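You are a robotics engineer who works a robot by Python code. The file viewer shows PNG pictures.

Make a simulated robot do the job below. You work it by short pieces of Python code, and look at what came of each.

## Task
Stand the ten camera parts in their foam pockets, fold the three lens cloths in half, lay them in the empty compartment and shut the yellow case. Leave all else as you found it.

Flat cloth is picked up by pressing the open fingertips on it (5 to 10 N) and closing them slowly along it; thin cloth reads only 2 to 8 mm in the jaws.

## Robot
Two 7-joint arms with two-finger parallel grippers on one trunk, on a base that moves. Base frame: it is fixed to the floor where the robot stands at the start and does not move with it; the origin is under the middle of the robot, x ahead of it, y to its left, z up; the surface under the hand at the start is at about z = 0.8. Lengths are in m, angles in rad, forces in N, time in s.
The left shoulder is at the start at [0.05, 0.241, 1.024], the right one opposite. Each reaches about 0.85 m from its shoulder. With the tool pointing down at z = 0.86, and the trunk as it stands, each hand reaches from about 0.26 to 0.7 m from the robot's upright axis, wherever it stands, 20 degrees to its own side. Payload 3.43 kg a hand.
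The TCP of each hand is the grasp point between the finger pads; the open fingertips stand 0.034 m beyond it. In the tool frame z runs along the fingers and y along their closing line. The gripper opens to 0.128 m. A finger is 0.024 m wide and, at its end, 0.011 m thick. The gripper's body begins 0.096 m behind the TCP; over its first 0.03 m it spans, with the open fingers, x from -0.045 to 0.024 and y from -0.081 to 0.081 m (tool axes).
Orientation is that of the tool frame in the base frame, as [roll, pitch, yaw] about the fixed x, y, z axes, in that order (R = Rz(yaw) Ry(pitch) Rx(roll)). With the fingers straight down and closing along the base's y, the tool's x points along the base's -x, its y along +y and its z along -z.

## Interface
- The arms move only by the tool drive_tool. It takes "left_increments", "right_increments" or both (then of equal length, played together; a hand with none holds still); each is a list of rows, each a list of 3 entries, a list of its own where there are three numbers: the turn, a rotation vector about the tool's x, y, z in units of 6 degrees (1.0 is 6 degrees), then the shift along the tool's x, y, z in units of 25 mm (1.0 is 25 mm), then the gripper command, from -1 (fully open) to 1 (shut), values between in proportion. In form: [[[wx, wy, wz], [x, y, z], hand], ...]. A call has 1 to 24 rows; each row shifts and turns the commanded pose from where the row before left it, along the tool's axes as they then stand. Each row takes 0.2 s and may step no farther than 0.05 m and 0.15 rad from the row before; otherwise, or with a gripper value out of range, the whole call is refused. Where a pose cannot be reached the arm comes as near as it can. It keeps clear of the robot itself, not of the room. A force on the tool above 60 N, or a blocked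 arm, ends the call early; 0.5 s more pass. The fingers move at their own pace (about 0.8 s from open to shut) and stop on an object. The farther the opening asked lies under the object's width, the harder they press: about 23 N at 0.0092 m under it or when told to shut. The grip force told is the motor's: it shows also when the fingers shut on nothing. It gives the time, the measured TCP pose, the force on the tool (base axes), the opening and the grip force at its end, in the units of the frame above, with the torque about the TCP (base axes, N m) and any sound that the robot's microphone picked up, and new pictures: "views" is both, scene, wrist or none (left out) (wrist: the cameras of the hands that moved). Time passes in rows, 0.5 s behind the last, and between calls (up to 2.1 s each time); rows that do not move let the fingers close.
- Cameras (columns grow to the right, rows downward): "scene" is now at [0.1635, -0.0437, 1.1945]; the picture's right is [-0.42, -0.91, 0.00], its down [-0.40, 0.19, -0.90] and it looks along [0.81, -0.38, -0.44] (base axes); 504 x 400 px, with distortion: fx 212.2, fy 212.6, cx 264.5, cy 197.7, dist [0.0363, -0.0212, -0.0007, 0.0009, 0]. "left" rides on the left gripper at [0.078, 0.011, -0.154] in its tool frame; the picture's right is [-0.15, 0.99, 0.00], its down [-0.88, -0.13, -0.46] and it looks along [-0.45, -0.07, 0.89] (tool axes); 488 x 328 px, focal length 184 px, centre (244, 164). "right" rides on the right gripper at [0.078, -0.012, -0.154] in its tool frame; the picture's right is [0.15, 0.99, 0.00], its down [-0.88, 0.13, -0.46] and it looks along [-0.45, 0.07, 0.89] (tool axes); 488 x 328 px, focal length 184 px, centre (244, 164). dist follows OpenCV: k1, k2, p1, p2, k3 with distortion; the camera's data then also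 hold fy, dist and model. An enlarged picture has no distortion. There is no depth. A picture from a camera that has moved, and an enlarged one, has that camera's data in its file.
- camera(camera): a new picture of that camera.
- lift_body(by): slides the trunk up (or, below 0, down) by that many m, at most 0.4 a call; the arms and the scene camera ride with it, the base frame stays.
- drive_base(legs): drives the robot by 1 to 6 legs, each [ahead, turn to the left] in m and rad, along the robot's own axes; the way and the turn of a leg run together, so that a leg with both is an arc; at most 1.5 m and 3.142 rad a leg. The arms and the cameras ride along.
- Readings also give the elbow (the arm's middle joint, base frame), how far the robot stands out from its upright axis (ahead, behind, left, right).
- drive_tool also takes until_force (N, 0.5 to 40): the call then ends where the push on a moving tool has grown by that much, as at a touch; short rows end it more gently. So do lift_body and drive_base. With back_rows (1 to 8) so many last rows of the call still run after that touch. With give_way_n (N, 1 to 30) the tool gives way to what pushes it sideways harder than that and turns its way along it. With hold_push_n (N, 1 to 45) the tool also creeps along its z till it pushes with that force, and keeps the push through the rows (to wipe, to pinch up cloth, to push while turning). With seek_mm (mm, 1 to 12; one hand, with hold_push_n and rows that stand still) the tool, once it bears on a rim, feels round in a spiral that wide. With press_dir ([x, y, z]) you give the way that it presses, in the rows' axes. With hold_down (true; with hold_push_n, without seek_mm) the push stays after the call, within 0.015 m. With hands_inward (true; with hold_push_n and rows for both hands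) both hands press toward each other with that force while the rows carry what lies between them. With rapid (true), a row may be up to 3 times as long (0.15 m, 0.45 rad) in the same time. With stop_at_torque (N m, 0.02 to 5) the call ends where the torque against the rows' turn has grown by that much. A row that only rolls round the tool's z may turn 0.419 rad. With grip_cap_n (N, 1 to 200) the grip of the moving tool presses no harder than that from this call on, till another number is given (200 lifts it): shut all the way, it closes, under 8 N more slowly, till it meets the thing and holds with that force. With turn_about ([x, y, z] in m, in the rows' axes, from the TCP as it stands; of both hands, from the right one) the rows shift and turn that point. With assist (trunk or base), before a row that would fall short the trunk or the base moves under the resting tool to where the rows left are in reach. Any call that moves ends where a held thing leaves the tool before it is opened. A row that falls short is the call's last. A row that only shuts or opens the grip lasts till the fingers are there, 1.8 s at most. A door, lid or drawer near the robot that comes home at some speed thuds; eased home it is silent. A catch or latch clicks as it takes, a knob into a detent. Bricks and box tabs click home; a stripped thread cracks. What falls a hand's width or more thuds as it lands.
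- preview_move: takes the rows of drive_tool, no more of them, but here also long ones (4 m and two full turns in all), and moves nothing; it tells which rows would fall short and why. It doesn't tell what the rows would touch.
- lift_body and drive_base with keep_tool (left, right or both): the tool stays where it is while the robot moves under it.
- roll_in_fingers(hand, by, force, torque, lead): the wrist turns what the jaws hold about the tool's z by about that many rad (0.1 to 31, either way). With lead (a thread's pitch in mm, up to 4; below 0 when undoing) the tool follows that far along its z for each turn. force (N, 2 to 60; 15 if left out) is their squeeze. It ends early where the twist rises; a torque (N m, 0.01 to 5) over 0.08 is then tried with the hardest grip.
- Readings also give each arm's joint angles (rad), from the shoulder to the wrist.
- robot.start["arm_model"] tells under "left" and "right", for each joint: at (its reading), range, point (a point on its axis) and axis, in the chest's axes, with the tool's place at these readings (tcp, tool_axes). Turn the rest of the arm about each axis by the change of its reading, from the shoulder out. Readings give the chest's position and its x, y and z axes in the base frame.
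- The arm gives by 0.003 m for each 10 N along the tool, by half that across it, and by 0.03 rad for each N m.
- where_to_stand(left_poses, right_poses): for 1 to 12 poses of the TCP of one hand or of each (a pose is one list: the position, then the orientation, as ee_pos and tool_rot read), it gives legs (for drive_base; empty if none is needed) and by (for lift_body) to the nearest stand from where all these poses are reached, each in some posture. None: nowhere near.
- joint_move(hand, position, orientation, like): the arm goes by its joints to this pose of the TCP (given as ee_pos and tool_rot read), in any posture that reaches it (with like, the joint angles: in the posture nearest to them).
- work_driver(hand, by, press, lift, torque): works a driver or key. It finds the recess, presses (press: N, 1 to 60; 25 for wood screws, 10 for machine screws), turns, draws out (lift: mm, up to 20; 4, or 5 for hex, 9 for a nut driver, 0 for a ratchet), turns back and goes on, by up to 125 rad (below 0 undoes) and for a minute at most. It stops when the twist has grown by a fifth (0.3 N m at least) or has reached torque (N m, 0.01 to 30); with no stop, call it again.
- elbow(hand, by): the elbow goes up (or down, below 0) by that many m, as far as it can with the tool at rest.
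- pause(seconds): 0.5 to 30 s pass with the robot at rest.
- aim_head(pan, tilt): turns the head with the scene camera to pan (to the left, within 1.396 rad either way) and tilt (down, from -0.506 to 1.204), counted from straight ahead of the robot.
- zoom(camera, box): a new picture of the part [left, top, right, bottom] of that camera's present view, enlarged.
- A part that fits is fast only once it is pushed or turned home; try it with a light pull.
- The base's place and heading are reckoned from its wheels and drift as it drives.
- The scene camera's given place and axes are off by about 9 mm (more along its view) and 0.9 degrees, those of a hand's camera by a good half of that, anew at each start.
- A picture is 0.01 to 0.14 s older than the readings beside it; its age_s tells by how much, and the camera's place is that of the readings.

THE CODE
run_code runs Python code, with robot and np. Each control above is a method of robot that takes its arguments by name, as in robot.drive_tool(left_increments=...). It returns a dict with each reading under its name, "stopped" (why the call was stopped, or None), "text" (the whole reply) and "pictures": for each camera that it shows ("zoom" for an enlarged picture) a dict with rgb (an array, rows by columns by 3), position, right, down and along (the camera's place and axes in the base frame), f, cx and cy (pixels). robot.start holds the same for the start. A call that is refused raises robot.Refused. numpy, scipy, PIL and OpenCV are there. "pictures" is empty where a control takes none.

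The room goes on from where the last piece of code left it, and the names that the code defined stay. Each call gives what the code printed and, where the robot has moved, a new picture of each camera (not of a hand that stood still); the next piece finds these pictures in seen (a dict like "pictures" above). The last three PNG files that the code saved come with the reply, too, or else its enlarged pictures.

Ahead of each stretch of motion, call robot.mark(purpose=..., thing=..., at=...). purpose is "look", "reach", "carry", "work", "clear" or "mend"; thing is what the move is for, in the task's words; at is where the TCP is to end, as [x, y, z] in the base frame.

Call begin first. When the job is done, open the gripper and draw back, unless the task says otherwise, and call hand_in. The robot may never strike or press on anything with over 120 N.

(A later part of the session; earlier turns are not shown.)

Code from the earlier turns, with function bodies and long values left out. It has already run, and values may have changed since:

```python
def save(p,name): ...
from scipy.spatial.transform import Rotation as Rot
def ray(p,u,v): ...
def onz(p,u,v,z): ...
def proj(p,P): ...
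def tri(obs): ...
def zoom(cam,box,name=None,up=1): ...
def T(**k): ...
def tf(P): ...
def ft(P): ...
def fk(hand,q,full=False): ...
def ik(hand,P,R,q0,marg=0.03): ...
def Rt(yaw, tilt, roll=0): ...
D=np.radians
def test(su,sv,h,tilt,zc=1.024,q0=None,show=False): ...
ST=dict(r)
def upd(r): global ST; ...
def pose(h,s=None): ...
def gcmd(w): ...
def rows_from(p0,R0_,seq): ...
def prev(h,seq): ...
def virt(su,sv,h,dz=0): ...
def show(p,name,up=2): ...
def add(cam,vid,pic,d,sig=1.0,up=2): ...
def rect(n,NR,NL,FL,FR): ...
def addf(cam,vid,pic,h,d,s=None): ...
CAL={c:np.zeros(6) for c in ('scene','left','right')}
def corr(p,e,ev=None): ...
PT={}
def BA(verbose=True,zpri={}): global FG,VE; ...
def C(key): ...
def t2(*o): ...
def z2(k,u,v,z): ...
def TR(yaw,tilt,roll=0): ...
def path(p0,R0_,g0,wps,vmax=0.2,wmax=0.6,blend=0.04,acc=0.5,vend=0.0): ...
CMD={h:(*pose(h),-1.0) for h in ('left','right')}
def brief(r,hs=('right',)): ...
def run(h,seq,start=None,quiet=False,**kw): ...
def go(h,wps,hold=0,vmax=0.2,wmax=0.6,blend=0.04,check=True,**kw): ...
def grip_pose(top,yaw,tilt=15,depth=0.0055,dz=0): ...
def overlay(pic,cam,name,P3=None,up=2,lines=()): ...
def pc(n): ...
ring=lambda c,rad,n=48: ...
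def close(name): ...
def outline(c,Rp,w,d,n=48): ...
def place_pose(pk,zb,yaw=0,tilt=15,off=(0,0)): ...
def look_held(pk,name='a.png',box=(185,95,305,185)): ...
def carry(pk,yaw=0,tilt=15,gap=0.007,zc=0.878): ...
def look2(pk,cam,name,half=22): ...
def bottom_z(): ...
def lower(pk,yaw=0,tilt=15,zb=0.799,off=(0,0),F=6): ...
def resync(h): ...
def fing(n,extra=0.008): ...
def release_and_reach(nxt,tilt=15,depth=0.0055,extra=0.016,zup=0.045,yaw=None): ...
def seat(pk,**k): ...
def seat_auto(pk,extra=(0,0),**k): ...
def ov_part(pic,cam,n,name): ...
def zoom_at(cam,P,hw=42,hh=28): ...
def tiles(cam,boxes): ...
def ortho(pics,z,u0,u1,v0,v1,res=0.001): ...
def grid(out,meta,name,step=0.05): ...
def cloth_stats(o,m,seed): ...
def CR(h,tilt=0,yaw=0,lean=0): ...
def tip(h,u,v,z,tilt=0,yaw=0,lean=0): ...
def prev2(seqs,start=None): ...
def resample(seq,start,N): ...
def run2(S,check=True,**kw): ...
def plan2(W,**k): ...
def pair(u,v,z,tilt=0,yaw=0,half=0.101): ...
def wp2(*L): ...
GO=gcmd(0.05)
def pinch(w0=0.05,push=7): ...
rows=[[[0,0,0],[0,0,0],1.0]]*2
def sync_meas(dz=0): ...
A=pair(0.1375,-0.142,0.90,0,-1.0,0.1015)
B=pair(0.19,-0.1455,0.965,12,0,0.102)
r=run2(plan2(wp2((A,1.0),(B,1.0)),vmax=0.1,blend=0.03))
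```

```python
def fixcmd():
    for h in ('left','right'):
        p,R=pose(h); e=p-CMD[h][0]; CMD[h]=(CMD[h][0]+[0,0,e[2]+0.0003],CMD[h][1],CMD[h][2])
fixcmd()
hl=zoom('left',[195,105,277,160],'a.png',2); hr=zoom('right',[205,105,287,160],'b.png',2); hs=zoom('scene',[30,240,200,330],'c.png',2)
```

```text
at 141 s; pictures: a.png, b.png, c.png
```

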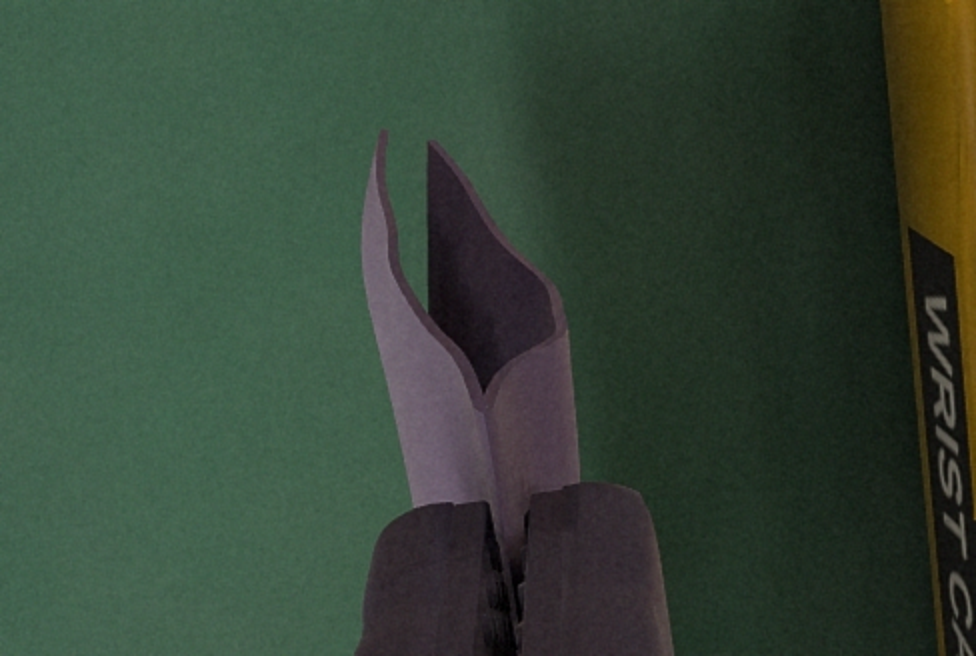

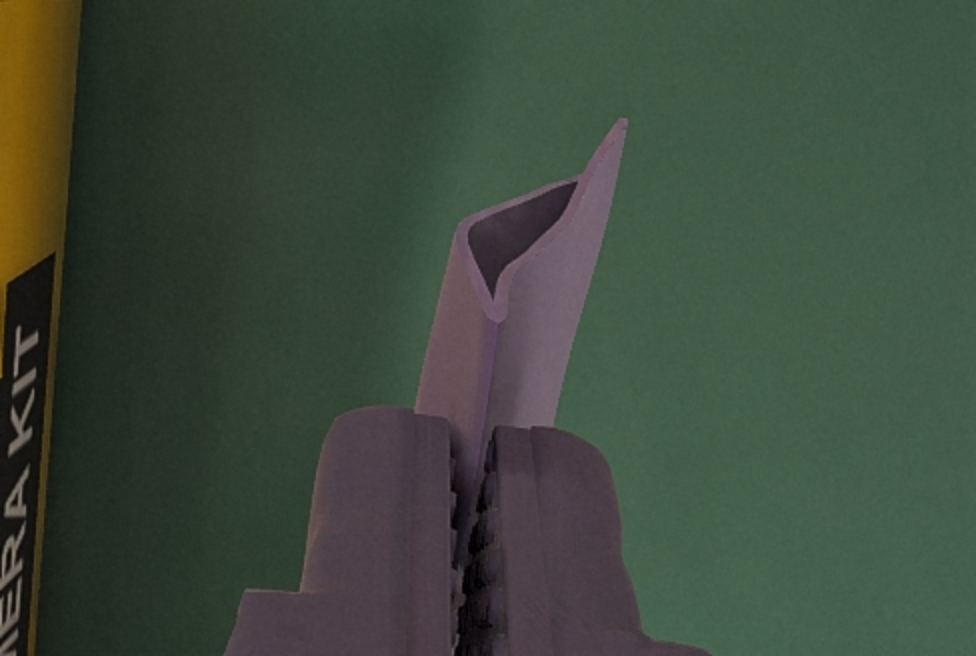

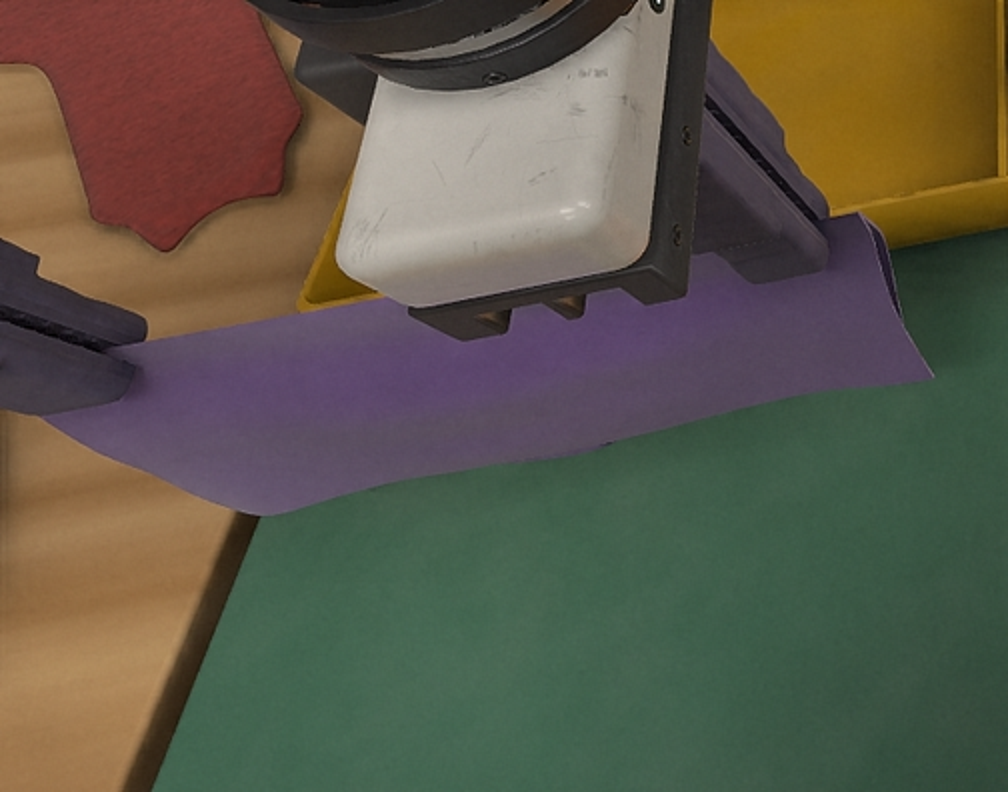

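```python
qs_=corr(hs,CAL['scene']);ql=corr(hl,CAL['left']);qr=corr(hr,CAL['right'])
for nm,o_ in dict(NR=[(qs_,934/2,377/2),(qr,624/2,119/2)],NL=[(qs_,262/2,516/2),(ql,384/2,130/2)],creaseR=[(qs_,861/2,213/2),(qr,496/2,320/2)]).items():
    X,e=tri(o_); print(nm,tf(X),e)
for h in ('left','right'):
    p,R=pose(h); print(h,'tip',tf(p+0.034*R[:,2]))
def finger_clear(u,z,tilt,w):
    t=D(tilt); zt=np.array([np.sin(t),-np.cos(t)]); yt=np.array([np.cos(t),np.sin(t)])
    L=[np.array([u,z])-s*zt-(w/2+th_)*yt for s,th_ in [(s,0.011+0.003*s/0.045 if s<0.04 else 0.021) for s in np.linspace(0,0.1,41)]]
    L=np.array(L); d=np.hypot(np.clip(np.abs(L[:,0]-0.288)-0.002,0,None),np.clip(L[:,1]-0.837,0,None))
    return round(d.min(),4),round(L[:,1].min(),4)
for u,z,t in [(0.335,0.825,30),(0.34,0.82,30),(0.34,0.825,40),(0.345,0.825,40),(0.345,0.83,45),(0.34,0.82,35)]: print(u,z,t,finger_clear(u,z,t,0.003),finger_clear(u,z,t,0.02))
```

```text
NR [ 0.1897 -0.2661  0.8503] [0.0, 0.0]
NL [ 0.1955 -0.0225  0.8421] [0.0003, 0.0003]
creaseR [ 0.1861 -0.2718  0.9734] [0.0003, 0.0003]
left tip [ 0.1904 -0.0441  0.9611]
right tip [ 0.1881 -0.2469  0.9622]
0.335 0.825 30 (np.float64(0.0127), np.float64(0.8188)) (np.float64(0.0071), np.float64(0.8145))
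0.34 0.82 30 (np.float64(0.0123), np.float64(0.8138)) (np.float64(0.0038), np.float64(0.8095))
0.34 0.825 40 (np.float64(0.0082), np.float64(0.817)) (np.float64(0.0005), np.float64(0.8115))
0.345 0.825 40 (np.float64(0.0119), np.float64(0.817)) (np.float64(0.0034), np.float64(0.8115))
0.345 0.83 45 (np.float64(0.0115), np.float64(0.8212)) (np.float64(0.0032), np.float64(0.8152))
0.34 0.82 35 (np.float64(0.0087), np.float64(0.8128)) (np.float64(0.0002), np.float64(0.808))
at 141 s; pictures: none, as the robot has not moved
```

```python
VC=-0.1462
A=pair(0.31,VC,0.972,28,0,0.102); B=pair(0.44,VC,0.965,35,0,0.102); B2=pair(0.455,VC,0.934,35,0,0.102); E=pair(0.336,VC,0.824,30,0,0.102)
robot.mark(purpose='carry',thing='purple lens cloth to the empty compartment',at=list(map(float,E['right'][0])))
r=run2(plan2(wp2((A,1.0),(B,1.0),(B2,1.0)),vmax=0.12,blend=0.03))
hl=zoom('left',[175,85,317,180],'a.png',2); hr=zoom('right',[175,85,317,180],'b.png',2); hs=zoom('scene',[60,150,230,290],'c.png',2)
```

```text
left t 143.9 tcp [ 0.4358 -0.0447  0.9614] err mm [ 0.3 -0.5 -0.5] rot [-0.11  0.02  0.07] F [-1.2  0.8 -0.7] w 0.0024 grip 22.6 stopped None
  > left joints allow a turn about the tool's z of: [1.571, -4.363]
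  > right joints allow a turn about the tool's z of: [4.014, -3.142]
right t 143.9 tcp [ 0.4338 -0.2469  0.9612] err mm [-1.7  1.3 -0.7] rot [-0.29  0.3   0.16] F [3.6 0.2 0.5] w 0.0028 grip 9.5 stopped None
  >
at 145 s; pictures: scene, right, left, a.png, b.png, c.png
```

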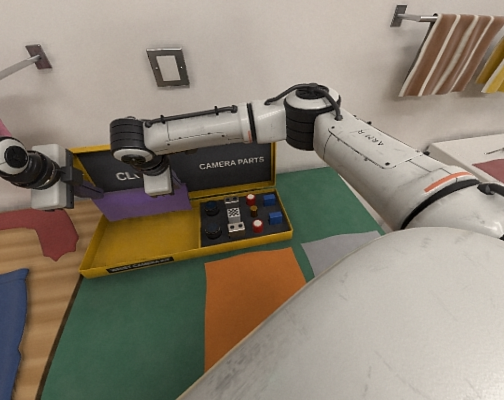

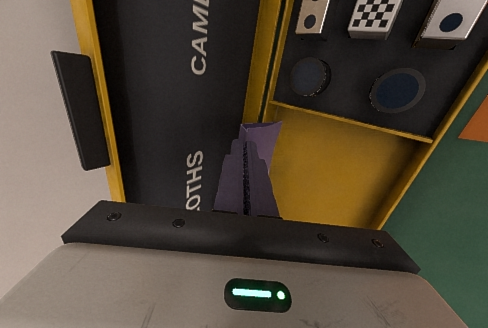

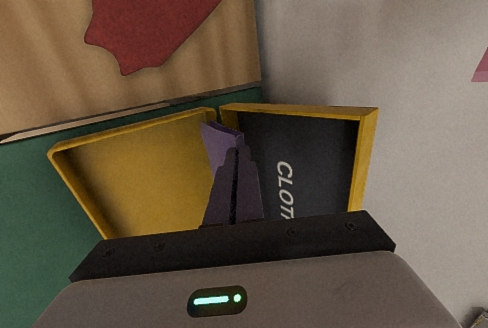

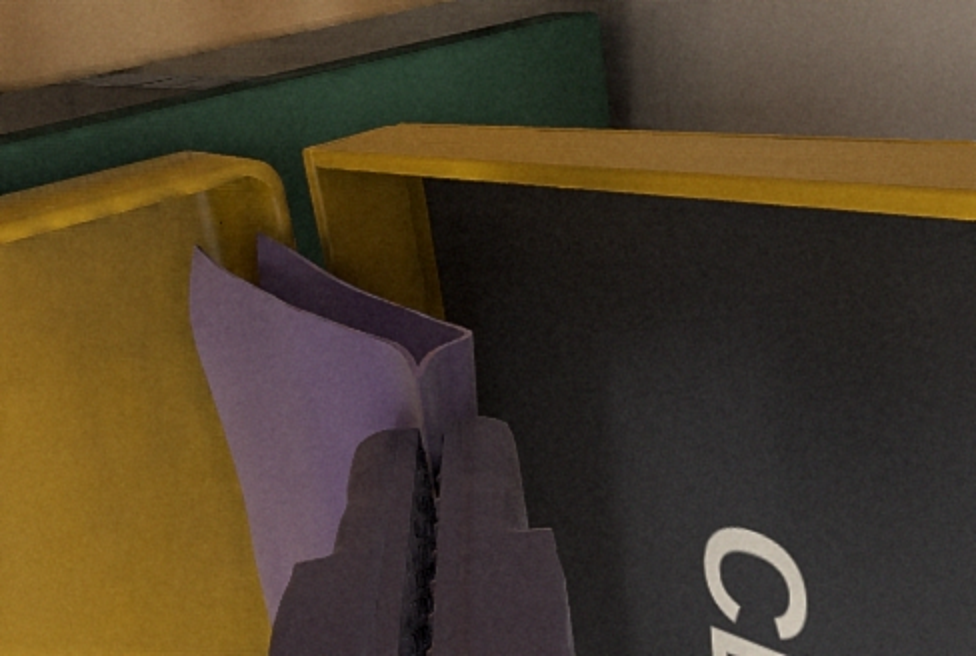

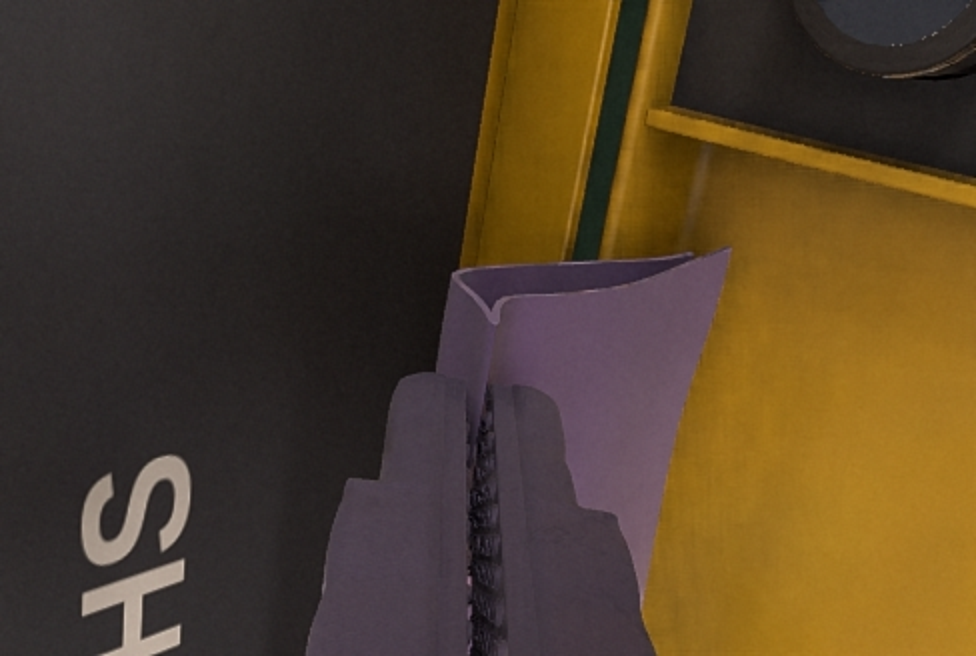

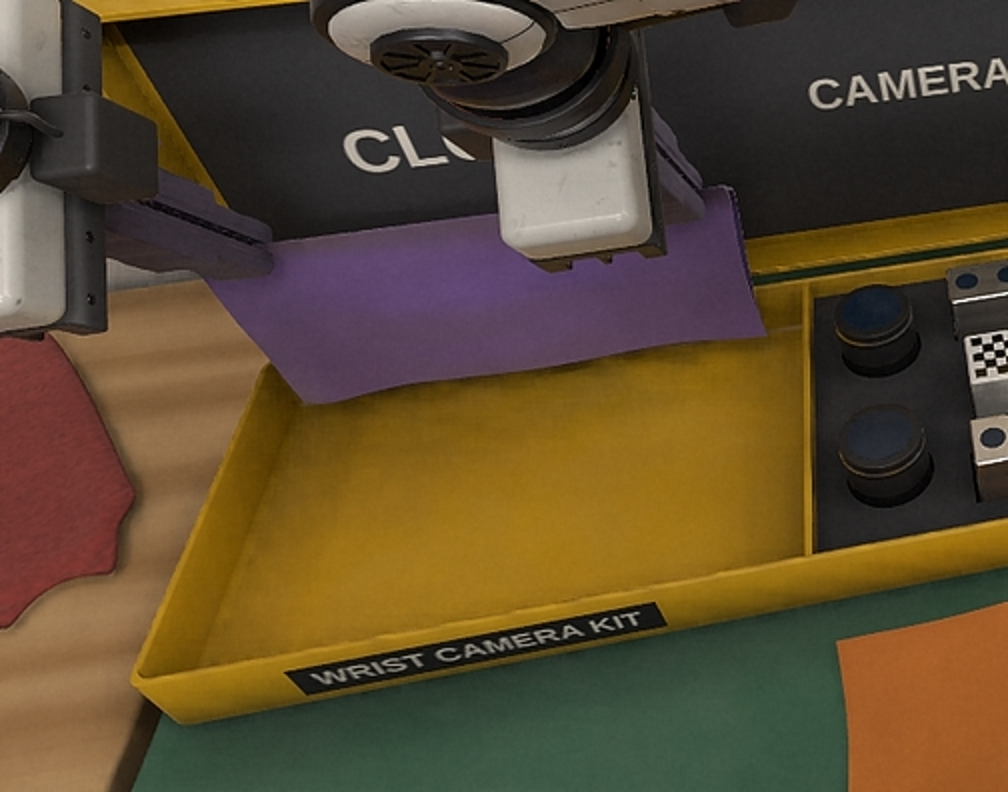

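```python
M1=pair(0.418,VC,0.905,34,0,0.102); M2=pair(0.368,VC,0.852,31,0,0.102); E=pair(0.336,VC,0.823,30,0,0.102)
r=run2(plan2(wp2((M1,1.0),(M2,1.0),(E,1.0)),vmax=0.07,blend=0.03))
hl=zoom('left',[150,70,350,204],'a.png',2); hr=zoom('right',[140,70,340,204],'b.png',2); hs=zoom('scene',[60,170,220,290],'c.png',2)
```

```text
left t 148.4 tcp [ 0.3191 -0.0446  0.8523] err mm [ 0.1 -0.4 -0.1] rot [-0.11 -0.23 -0.05] F [-0.5  0.5  2.5] w 0.0024 grip 23.5 stopped None
  > left joints allow a turn about the tool's z of: [2.094, -4.014]
  > right joints allow a turn about the tool's z of: [3.84, -3.491]
right t 148.4 tcp [ 0.3167 -0.2474  0.8518] err mm [-2.3  0.8 -0.6] rot [-0.11  0.    0.27] F [ 2.4 -0.1  1.2] w 0.0028 grip 10.1 stopped None
  >
at 148 s; pictures: scene, right, left, a.png, b.png, c.png
```

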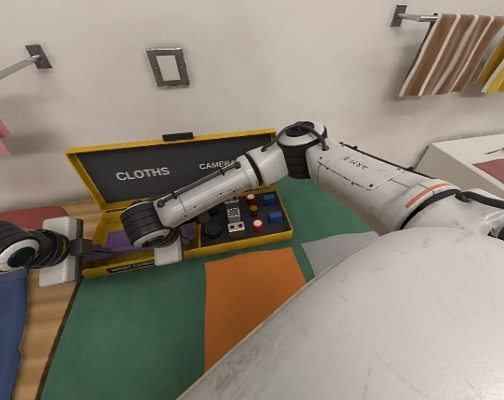

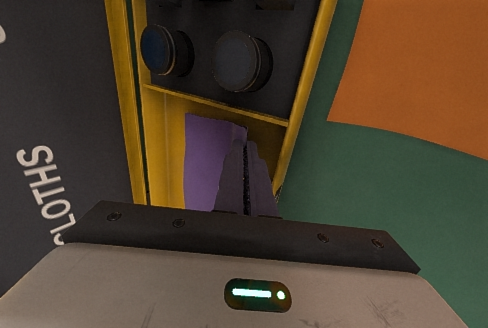

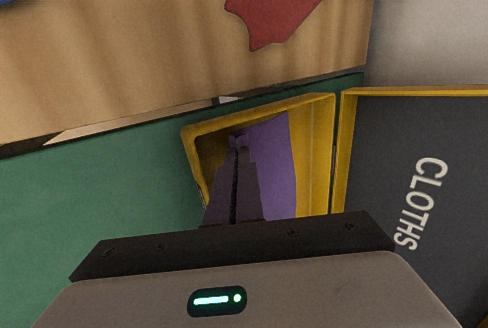

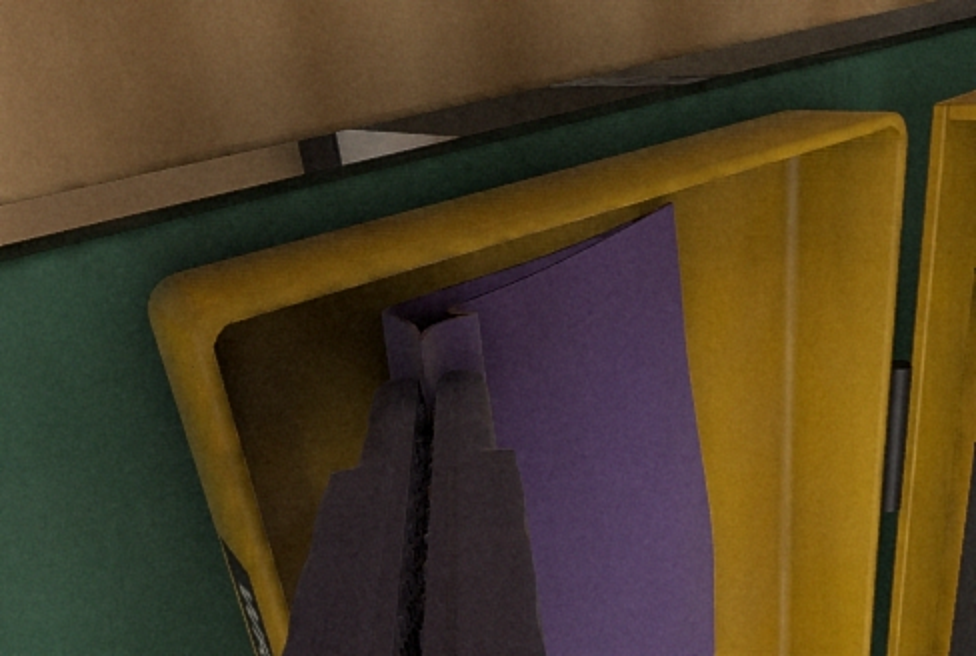

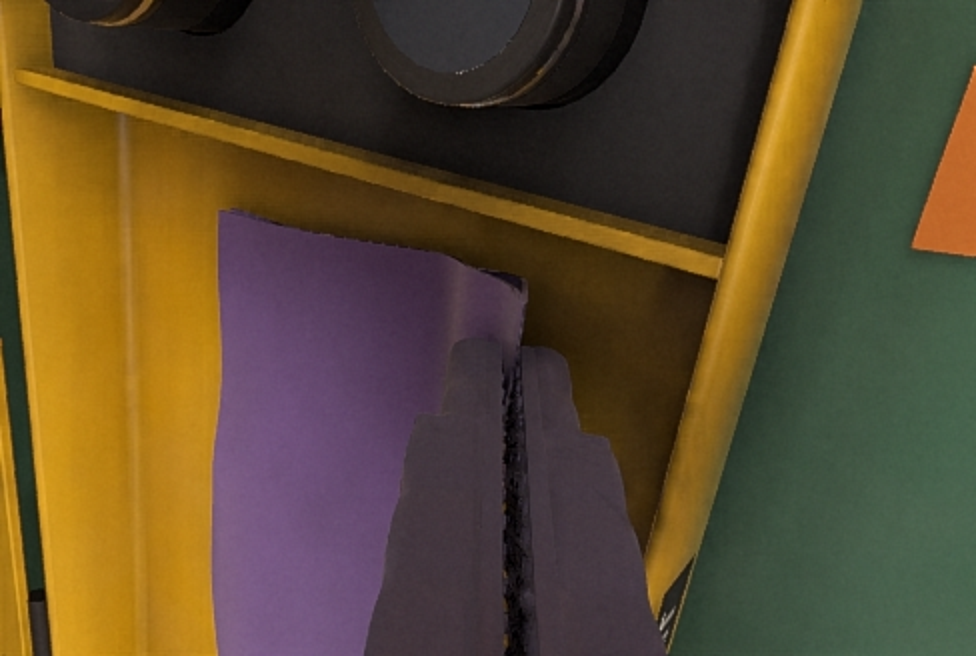

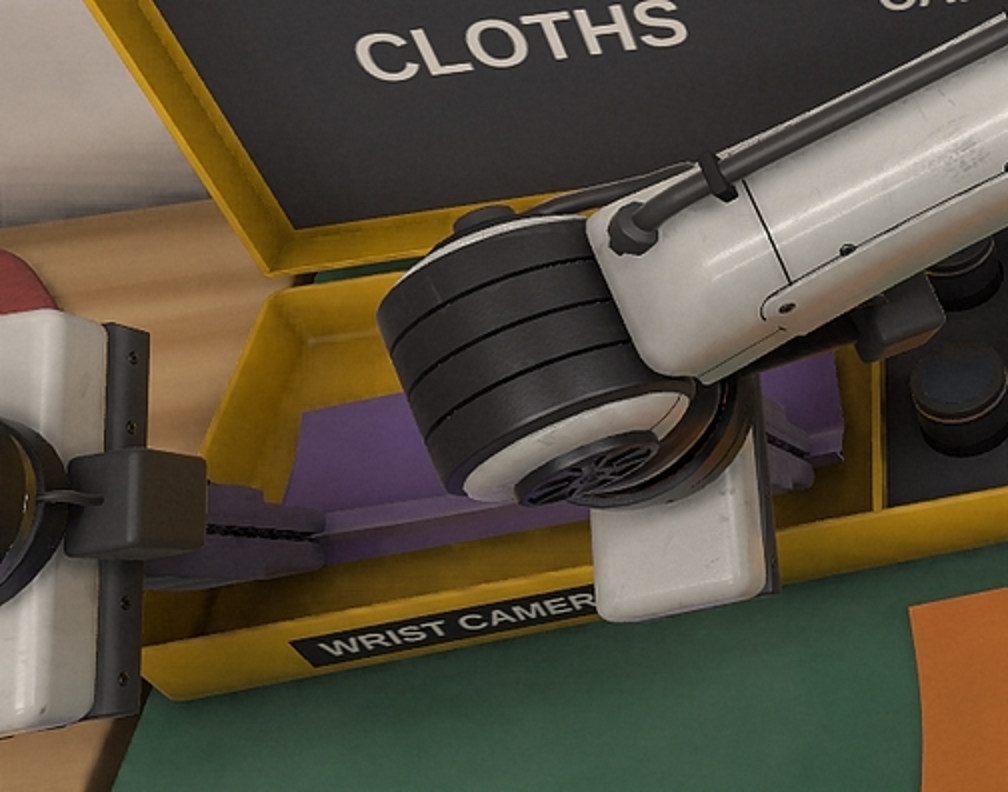

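```python
print(tf(onz(corr(hr,CAL['right']),219/2,210/2,0.806)),tf(onz(corr(hl,CAL['left']),672/2,204/2,0.806)))
def let_go(w=0.016):
    g=gcmd(w); S={h:[(CMD[h][0],CMD[h][1],g)] for h in ('left','right')}
    r=run2(S,check=False); assert min(r['left_width'],r['right_width'])>0.011
    return g
U1=pair(0.311,VC,0.866,30,0,0.102); U2=pair(0.27,VC-0.02,0.95,15,0,0.102)
robot.mark(purpose='clear',thing='purple lens cloth',at=list(map(float,U2['right'][0])))
g=let_go()
r=run2(plan2(wp2((U1,g),(U2,GO)),vmax=0.12,blend=0.02))
hl=zoom('left',[200,60,400,194],'a.png',2); hr=zoom('right',[90,60,290,194],'b.png',2); hs=zoom('scene',[60,170,220,290],'c.png',2)
```

```text
[ 0.4398 -0.2624  0.806 ] [ 0.4274 -0.0175  0.806 ]
left t 148.9 tcp [ 0.3191 -0.044   0.8522] err mm [ 0.1  0.2 -0.2] rot [-0.11 -0.23  0.07] F [-0.5  1.3  2.6] w 0.0164 grip 0.1 stopped None
  > left_mean force: [-0.21, 1.03, 2.52]
  > right_mean force: [2.1, -1.29, 1.1]
  > left joints allow a turn about the tool's z of: [2.094, -4.014]
  > right joints allow a turn about the tool's z of: [3.84, -3.491]
right t 148.9 tcp [ 0.3166 -0.2475  0.8517] err mm [-2.4  0.7 -0.7] rot [-0.11  0.11  0.27] F [ 2.3 -1.1  1.2] w 0.0157 grip 0.0 stopped None
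  > 
left t 151.0 tcp [ 0.2618 -0.0638  0.9829] err mm [0.6 0.4 0.1] rot [-0.17 -0.1   0.07] F [ 0.1  1.6 -1.6] w 0.0504 grip 0.0 stopped None
  > left joints allow a turn about the tool's z of: [1.92, -4.189]
  > right joints allow a turn about the tool's z of: [2.793, -3.142]
right t 151.0 tcp [ 0.2594 -0.2676  0.9826] err mm [-1.8  0.6 -0.2] rot [-0.    0.18  0.16] F [ 3.  -0.7 -1.6] w 0.0497 grip 0.1 stopped None
  >
at 151 s; pictures: scene, right, left, a.png, b.png, c.png
```

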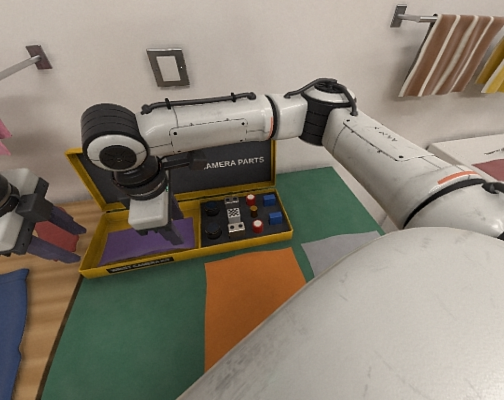

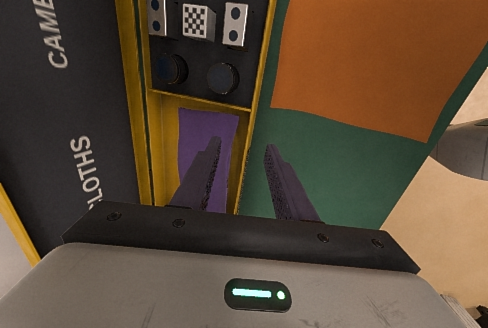

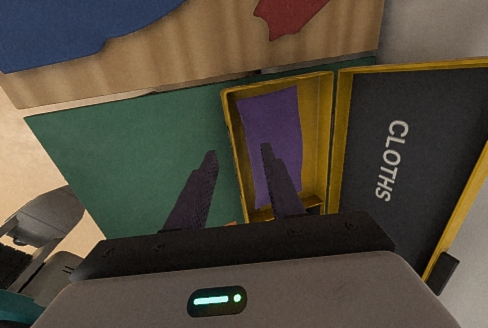

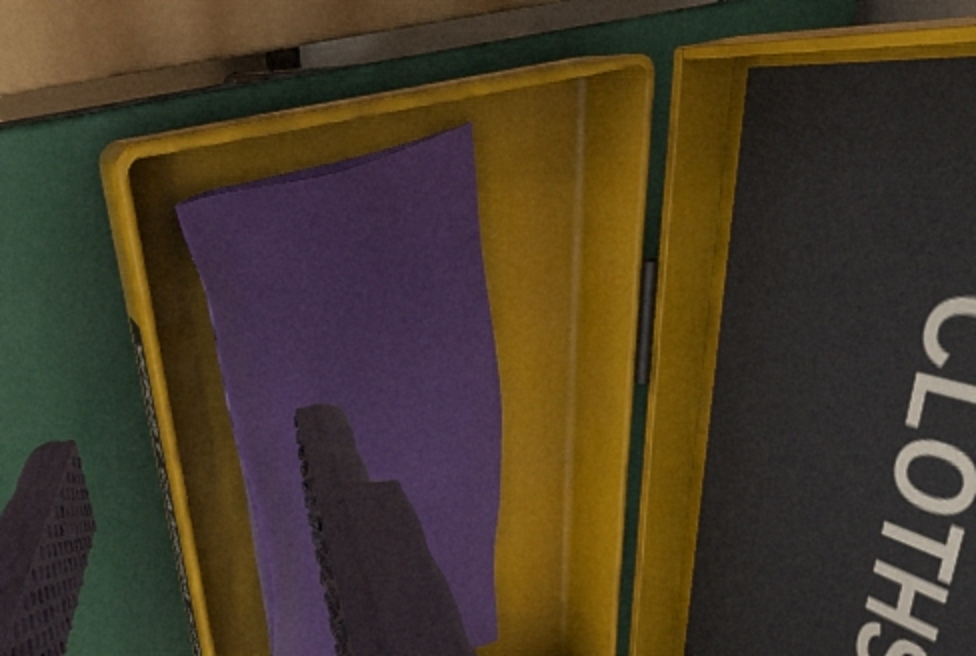

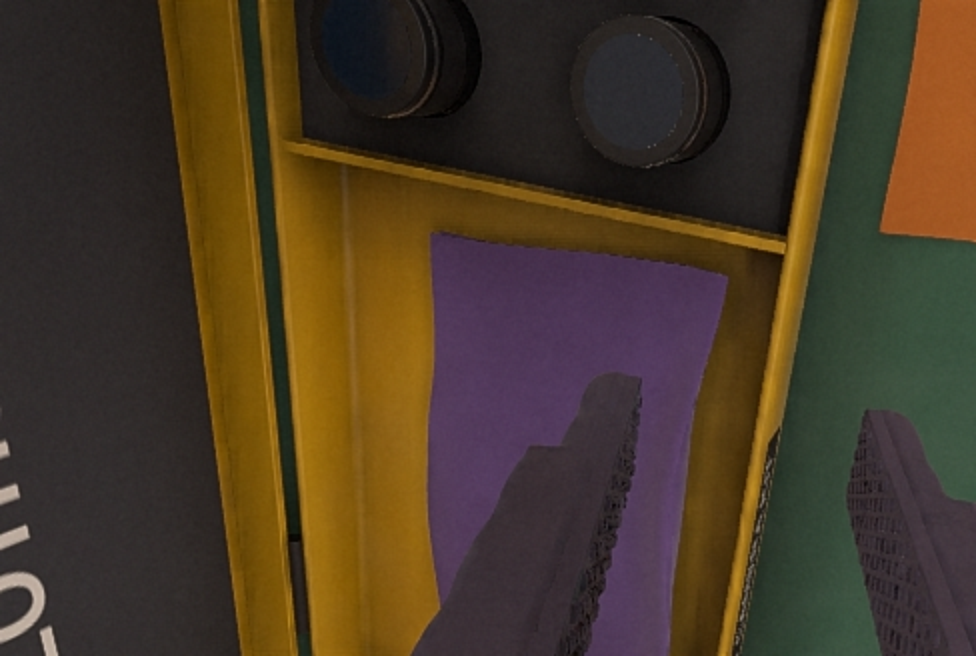

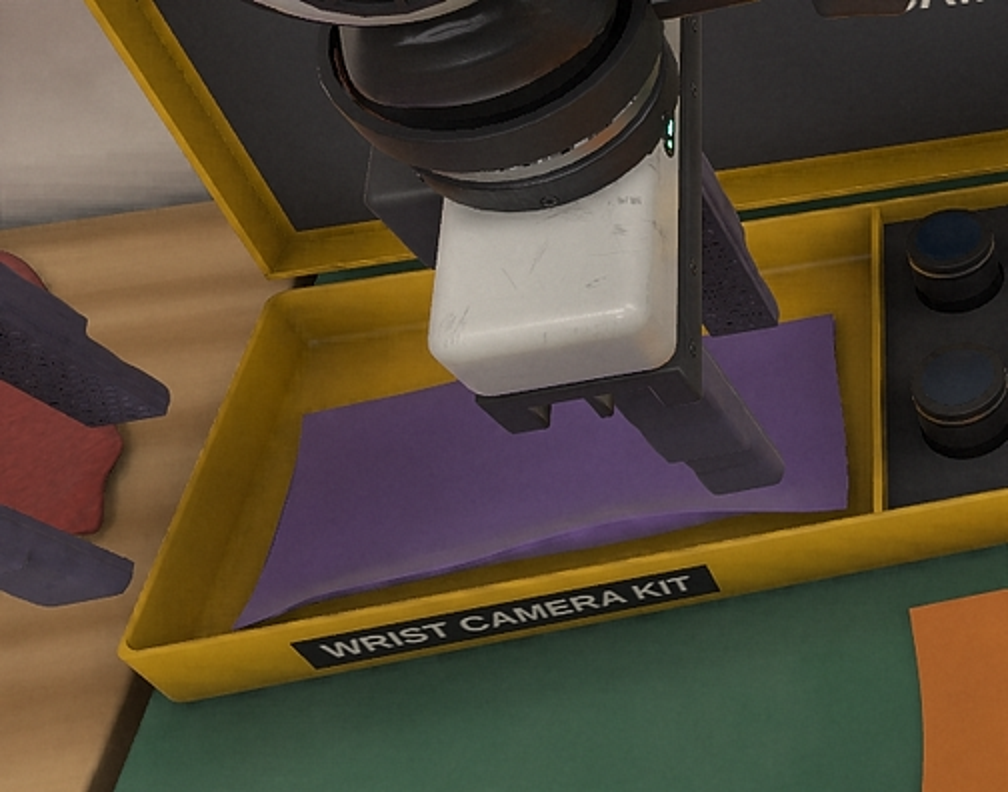

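```python
def vrot(PR,dlt):
    c=np.r_[ST['robot x, y, heading'][:2],0]; Rz=Rot.from_euler('z',-dlt).as_matrix(); return Rz@(PR[0]-c)+c,Rz@PR[1]
def vprev(L,dlt):
    return prev2({h:[(*vrot(p[h],D(dlt)),0) for p in L] for h in ('left','right')})
def cloth_list(vc): return [pair(0.137,vc,0.88,0,-1.4),pair(0.137,vc,0.80,0,-1.4),pair(0.137,vc,0.90,0,-1),pair(0.17,vc,0.97,12)]
lay=[pair(0.31,VC,0.975,28),pair(0.44,VC,0.968,35),pair(0.458,VC,0.936,35),pair(0.34,VC,0.826,30),pair(0.27,VC-0.02,0.95,15)]
for dl in (-12,-16,-20,-26): print('orange',dl,vprev(cloth_list(-0.4215)+lay,dl)[:260])
for dl in (-35,-42,-50): print('grey',dl,vprev(cloth_list(-0.701),dl)[:260])
```

```text
orange -12 every row is in reach
orange -16 every row is in reach
orange -20 every row is in reach
orange -26 right hand would fall short: row 6, 7, 8 (row 6: the arm would meet the robot's body; short by 0.037 m and 0.035 rad; another posture of the arm reaches the last pose; with assist the robot looks for a place from which the rows are in reach)
grey -35 every row is in reach
grey -42 every row is in reach
grey -50 every row is in reach
at 151 s; pictures: scene
```

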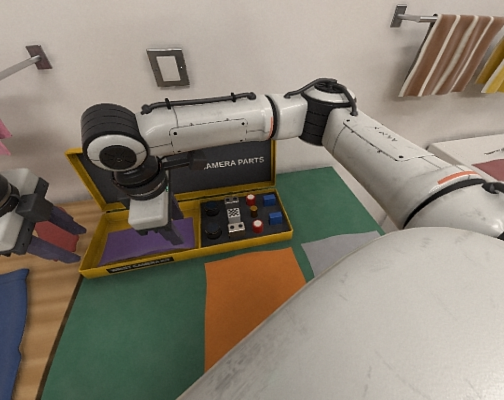

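```python
def sync_all():
    for h in ('left','right'): CMD[h]=(*pose(h),CMD[h][2])
robot.mark(purpose='reach',thing='orange lens cloth',at=list(map(float,pair(0.1375,-0.4215,0.806,0,-1.4)['right'][0])))
r=upd(robot.drive_base(legs=[[0,float(D(-16))]])); sync_all(); print(r['robot x, y, heading'],r['stopped'],tf(pose('left')[0]),tf(pose('right')[0]))
REF={k:tf(PT[k]) for k in ('oFL','oFR','oNL','oNR','gFL','gFR','gNL','gNR')}
REF.update(divN=np.array([0.2897,-0.2905,0.836]),divF=np.array([0.480,-0.291,0.836]))
pr=zoom('right',[120,0,488,247]); print(overlay(pr,'right','a.png',{k:ft(v) for k,v in REF.items()}))
pl=zoom('left',[0,20,340,248]); print(overlay(pl,'left','b.png',{k:ft(v) for k,v in REF.items()}))
psn=zoom('scene',[0,130,330,392]); print(overlay(psn,'scene','c.png',{k:ft(v) for k,v in REF.items()}))
```

```text
[0.2441, -0.214, -0.074] None [ 0.3331 -0.2029  0.983 ] [ 0.277  -0.3984  0.9828]
{'oFL': (421, 459), 'oFR': (412, 62), 'oNL': (823, 474), 'divN': (378, 489), 'divF': (150, 482)}
{'oFL': (593, 465), 'oNL': (273, 628), 'divN': (630, 465), 'divF': (877, 331)}
{'oFL': (504, 455), 'oFR': (765, 341), 'oNR': (897, 602), 'gFL': (790, 327), 'gFR': (982, 244), 'gNL': (929, 573), 'divN': (477, 412), 'divF': (455, 263)}
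at 153 s; pictures: scene, right, left, a.png, b.png, c.png
```

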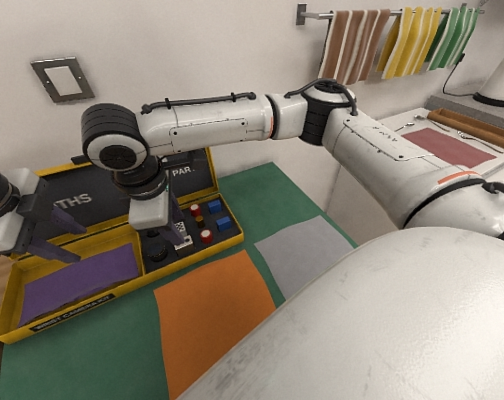

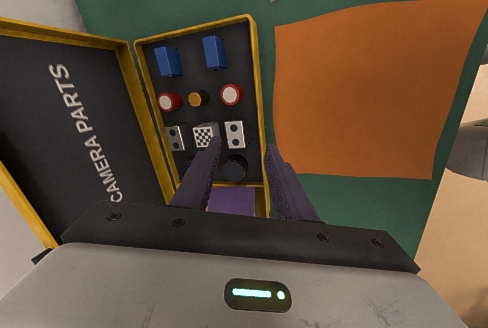

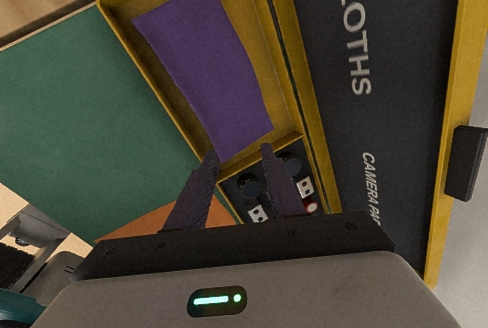

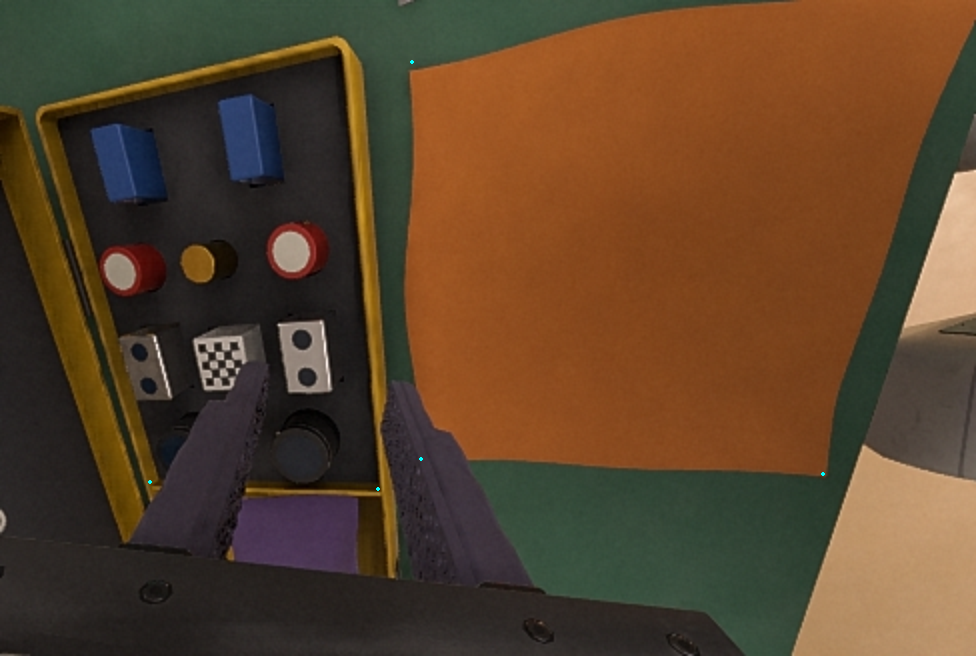

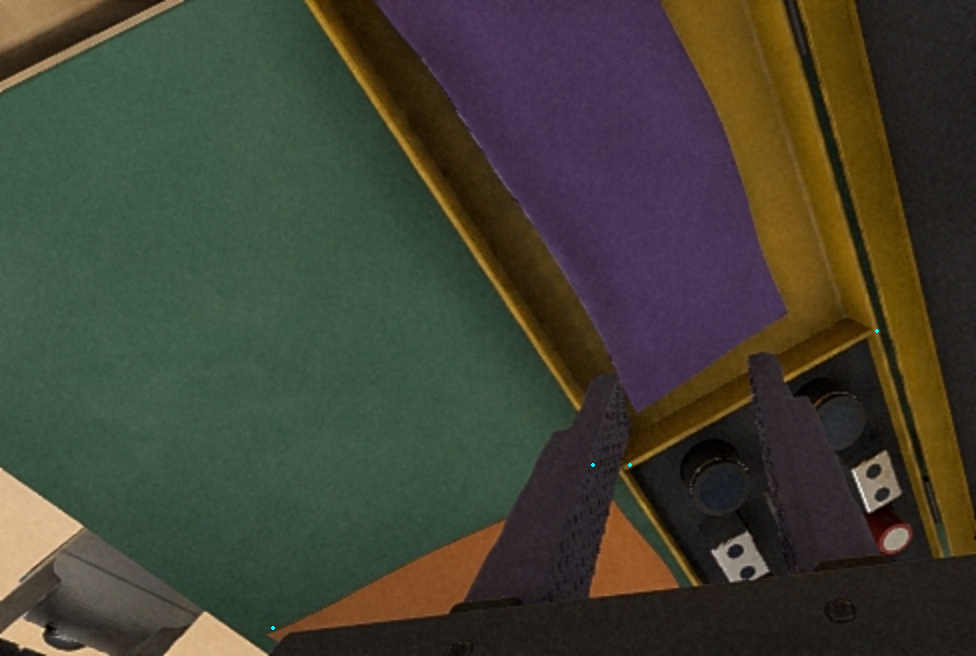

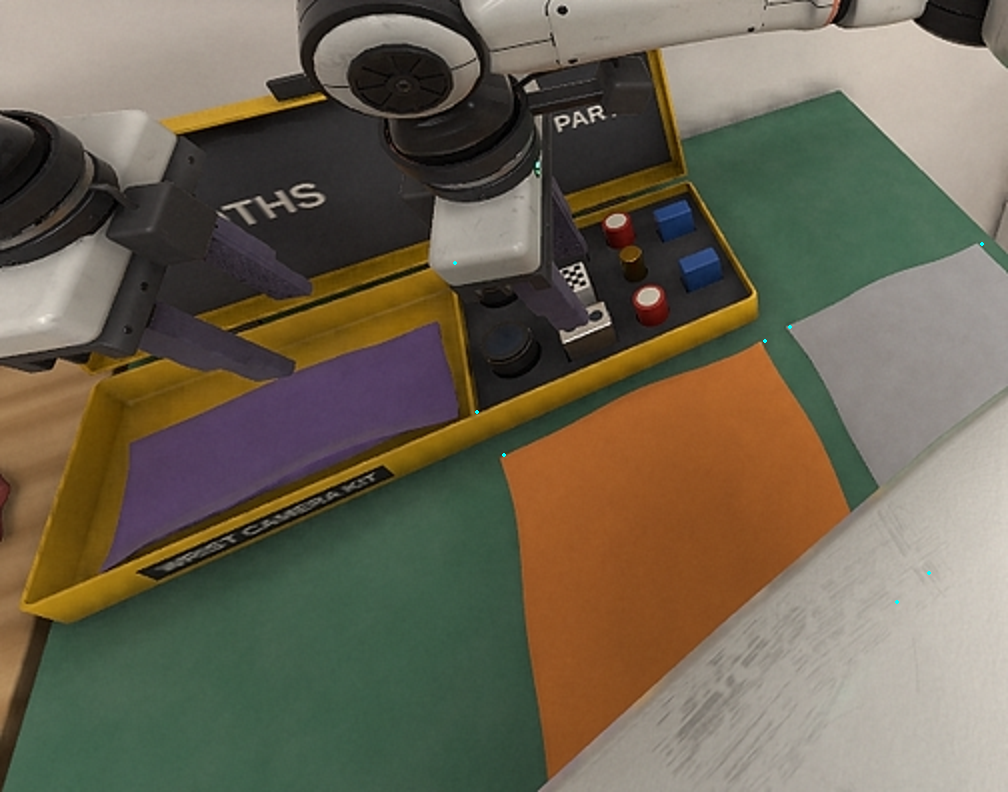

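```python
TRr=[corr(zoom('right',[240,0,488,200]),CAL['right']),corr(pr,CAL['right'])][::-1]
o,m=ortho(TRr,0.8012,-0.03,0.52,-0.60,-0.2,0.001); grid(o,m,'a.png'); cloth_stats(o,m,(0.135,-0.44))
o2,m2=ortho([corr(robot.camera(camera='left')['pictures']['left'],CAL['left']),corr(pl,CAL['left'])],0.836,0.25,0.55,-0.35,0.05,0.0005); grid(o2,m2,'b.png')
```

```text
v at midline -0.291 -0.548
[[-0.316   0.012   0.52    0.266   0.508 ]
 [-0.3678  0.015   0.519   0.267   0.504 ]
 [-0.4195  0.013   0.519   0.266   0.506 ]
 [-0.4713  0.013   0.52    0.2665  0.507 ]
 [-0.523   0.009   0.52    0.2645  0.511 ]]
at 153 s; pictures: a.png, b.png
```

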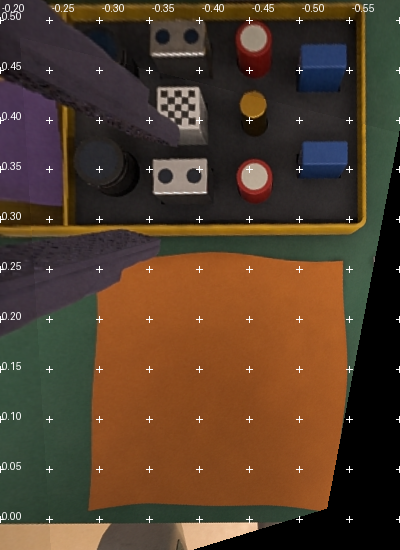

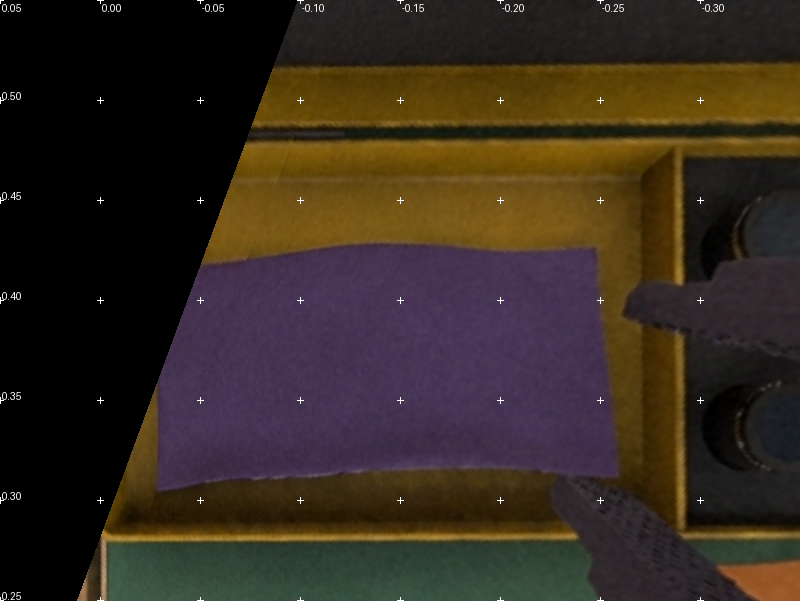

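```python
def pinch(w0=0.05,push=7):
    gs=[gcmd(w0)]*4+[gcmd(w) for w in (0.044,0.038,0.032,0.026,0.020,0.014)]+[1.0]*3
    rows=[[[0,0,0],[0,0,0],g] for g in gs]
    r=upd(robot.drive_tool(left_increments=rows,right_increments=rows,hold_push_n=push))
    for h in ('left','right'): CMD[h]=(CMD[h][0],CMD[h][1],1.0)
    brief(r,('left','right')); return r
A0=pair(0.19,-0.39,0.935,5,-5); A=pair(0.1378,-0.4197,0.87,0,-1.2); B=pair(0.1378,-0.4197,0.805,0,-1.2)
r=run2(plan2(wp2((A0,GO),(A,GO),(B,GO)),blend=0.03))
assert not r['stopped']
robot.mark(purpose='work',thing='orange lens cloth: pinch up the fold line',at=list(map(float,B['right'][0]-[0,0,0.004])))
r=pinch()
_=zoom('left',[160,100,330,214],'a.png',2); _=zoom('right',[160,100,330,214],'b.png',2)
```

```text
left t 155.2 tcp [ 0.1401 -0.319   0.8388] err mm [ 0.2 -0.3 -0.2] rot [-0.12 -0.09 -0.11] F [-1.   1.1 -0.1] w 0.0504 grip 0.0 stopped None
  > left joints allow a turn about the tool's z of: [2.793, -3.491]
  > right joints allow a turn about the tool's z of: [3.316, -3.142]
right t 155.2 tcp [ 0.1349 -0.5203  0.8394] err mm [-0.7  0.4  0.4] rot [-0.23 -0.2  -0.01] F [ 1.5 -0.1  1. ] w 0.0497 grip 0.0 stopped None
  > 
left t 163.1 tcp [ 0.1391 -0.3198  0.8353] err mm [-0.8 -1.1 -3.7] rot [ 0.23 -0.1   0.29] F [-0.8  1.   6.3] w 0.0059 grip 2.7 stopped None
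right t 163.1 tcp [ 0.1348 -0.52    0.8356] err mm [-0.9  0.7 -3.4] rot [-0.12 -0.09  0.16] F [ 0.1 -0.4  6.5] w 0.0059 grip 2.0 stopped None
  > left_mean force: [-0.63, 1.47, 6.62]
  > right_mean force: [0.42, -0.53, 6.56]
  > left joints allow a turn about the tool's z of: [2.793, -3.316]
  > right joints allow a turn about the tool's z of: [3.316, -3.142]
at 163 s; pictures: scene, right, left, a.png, b.png
```

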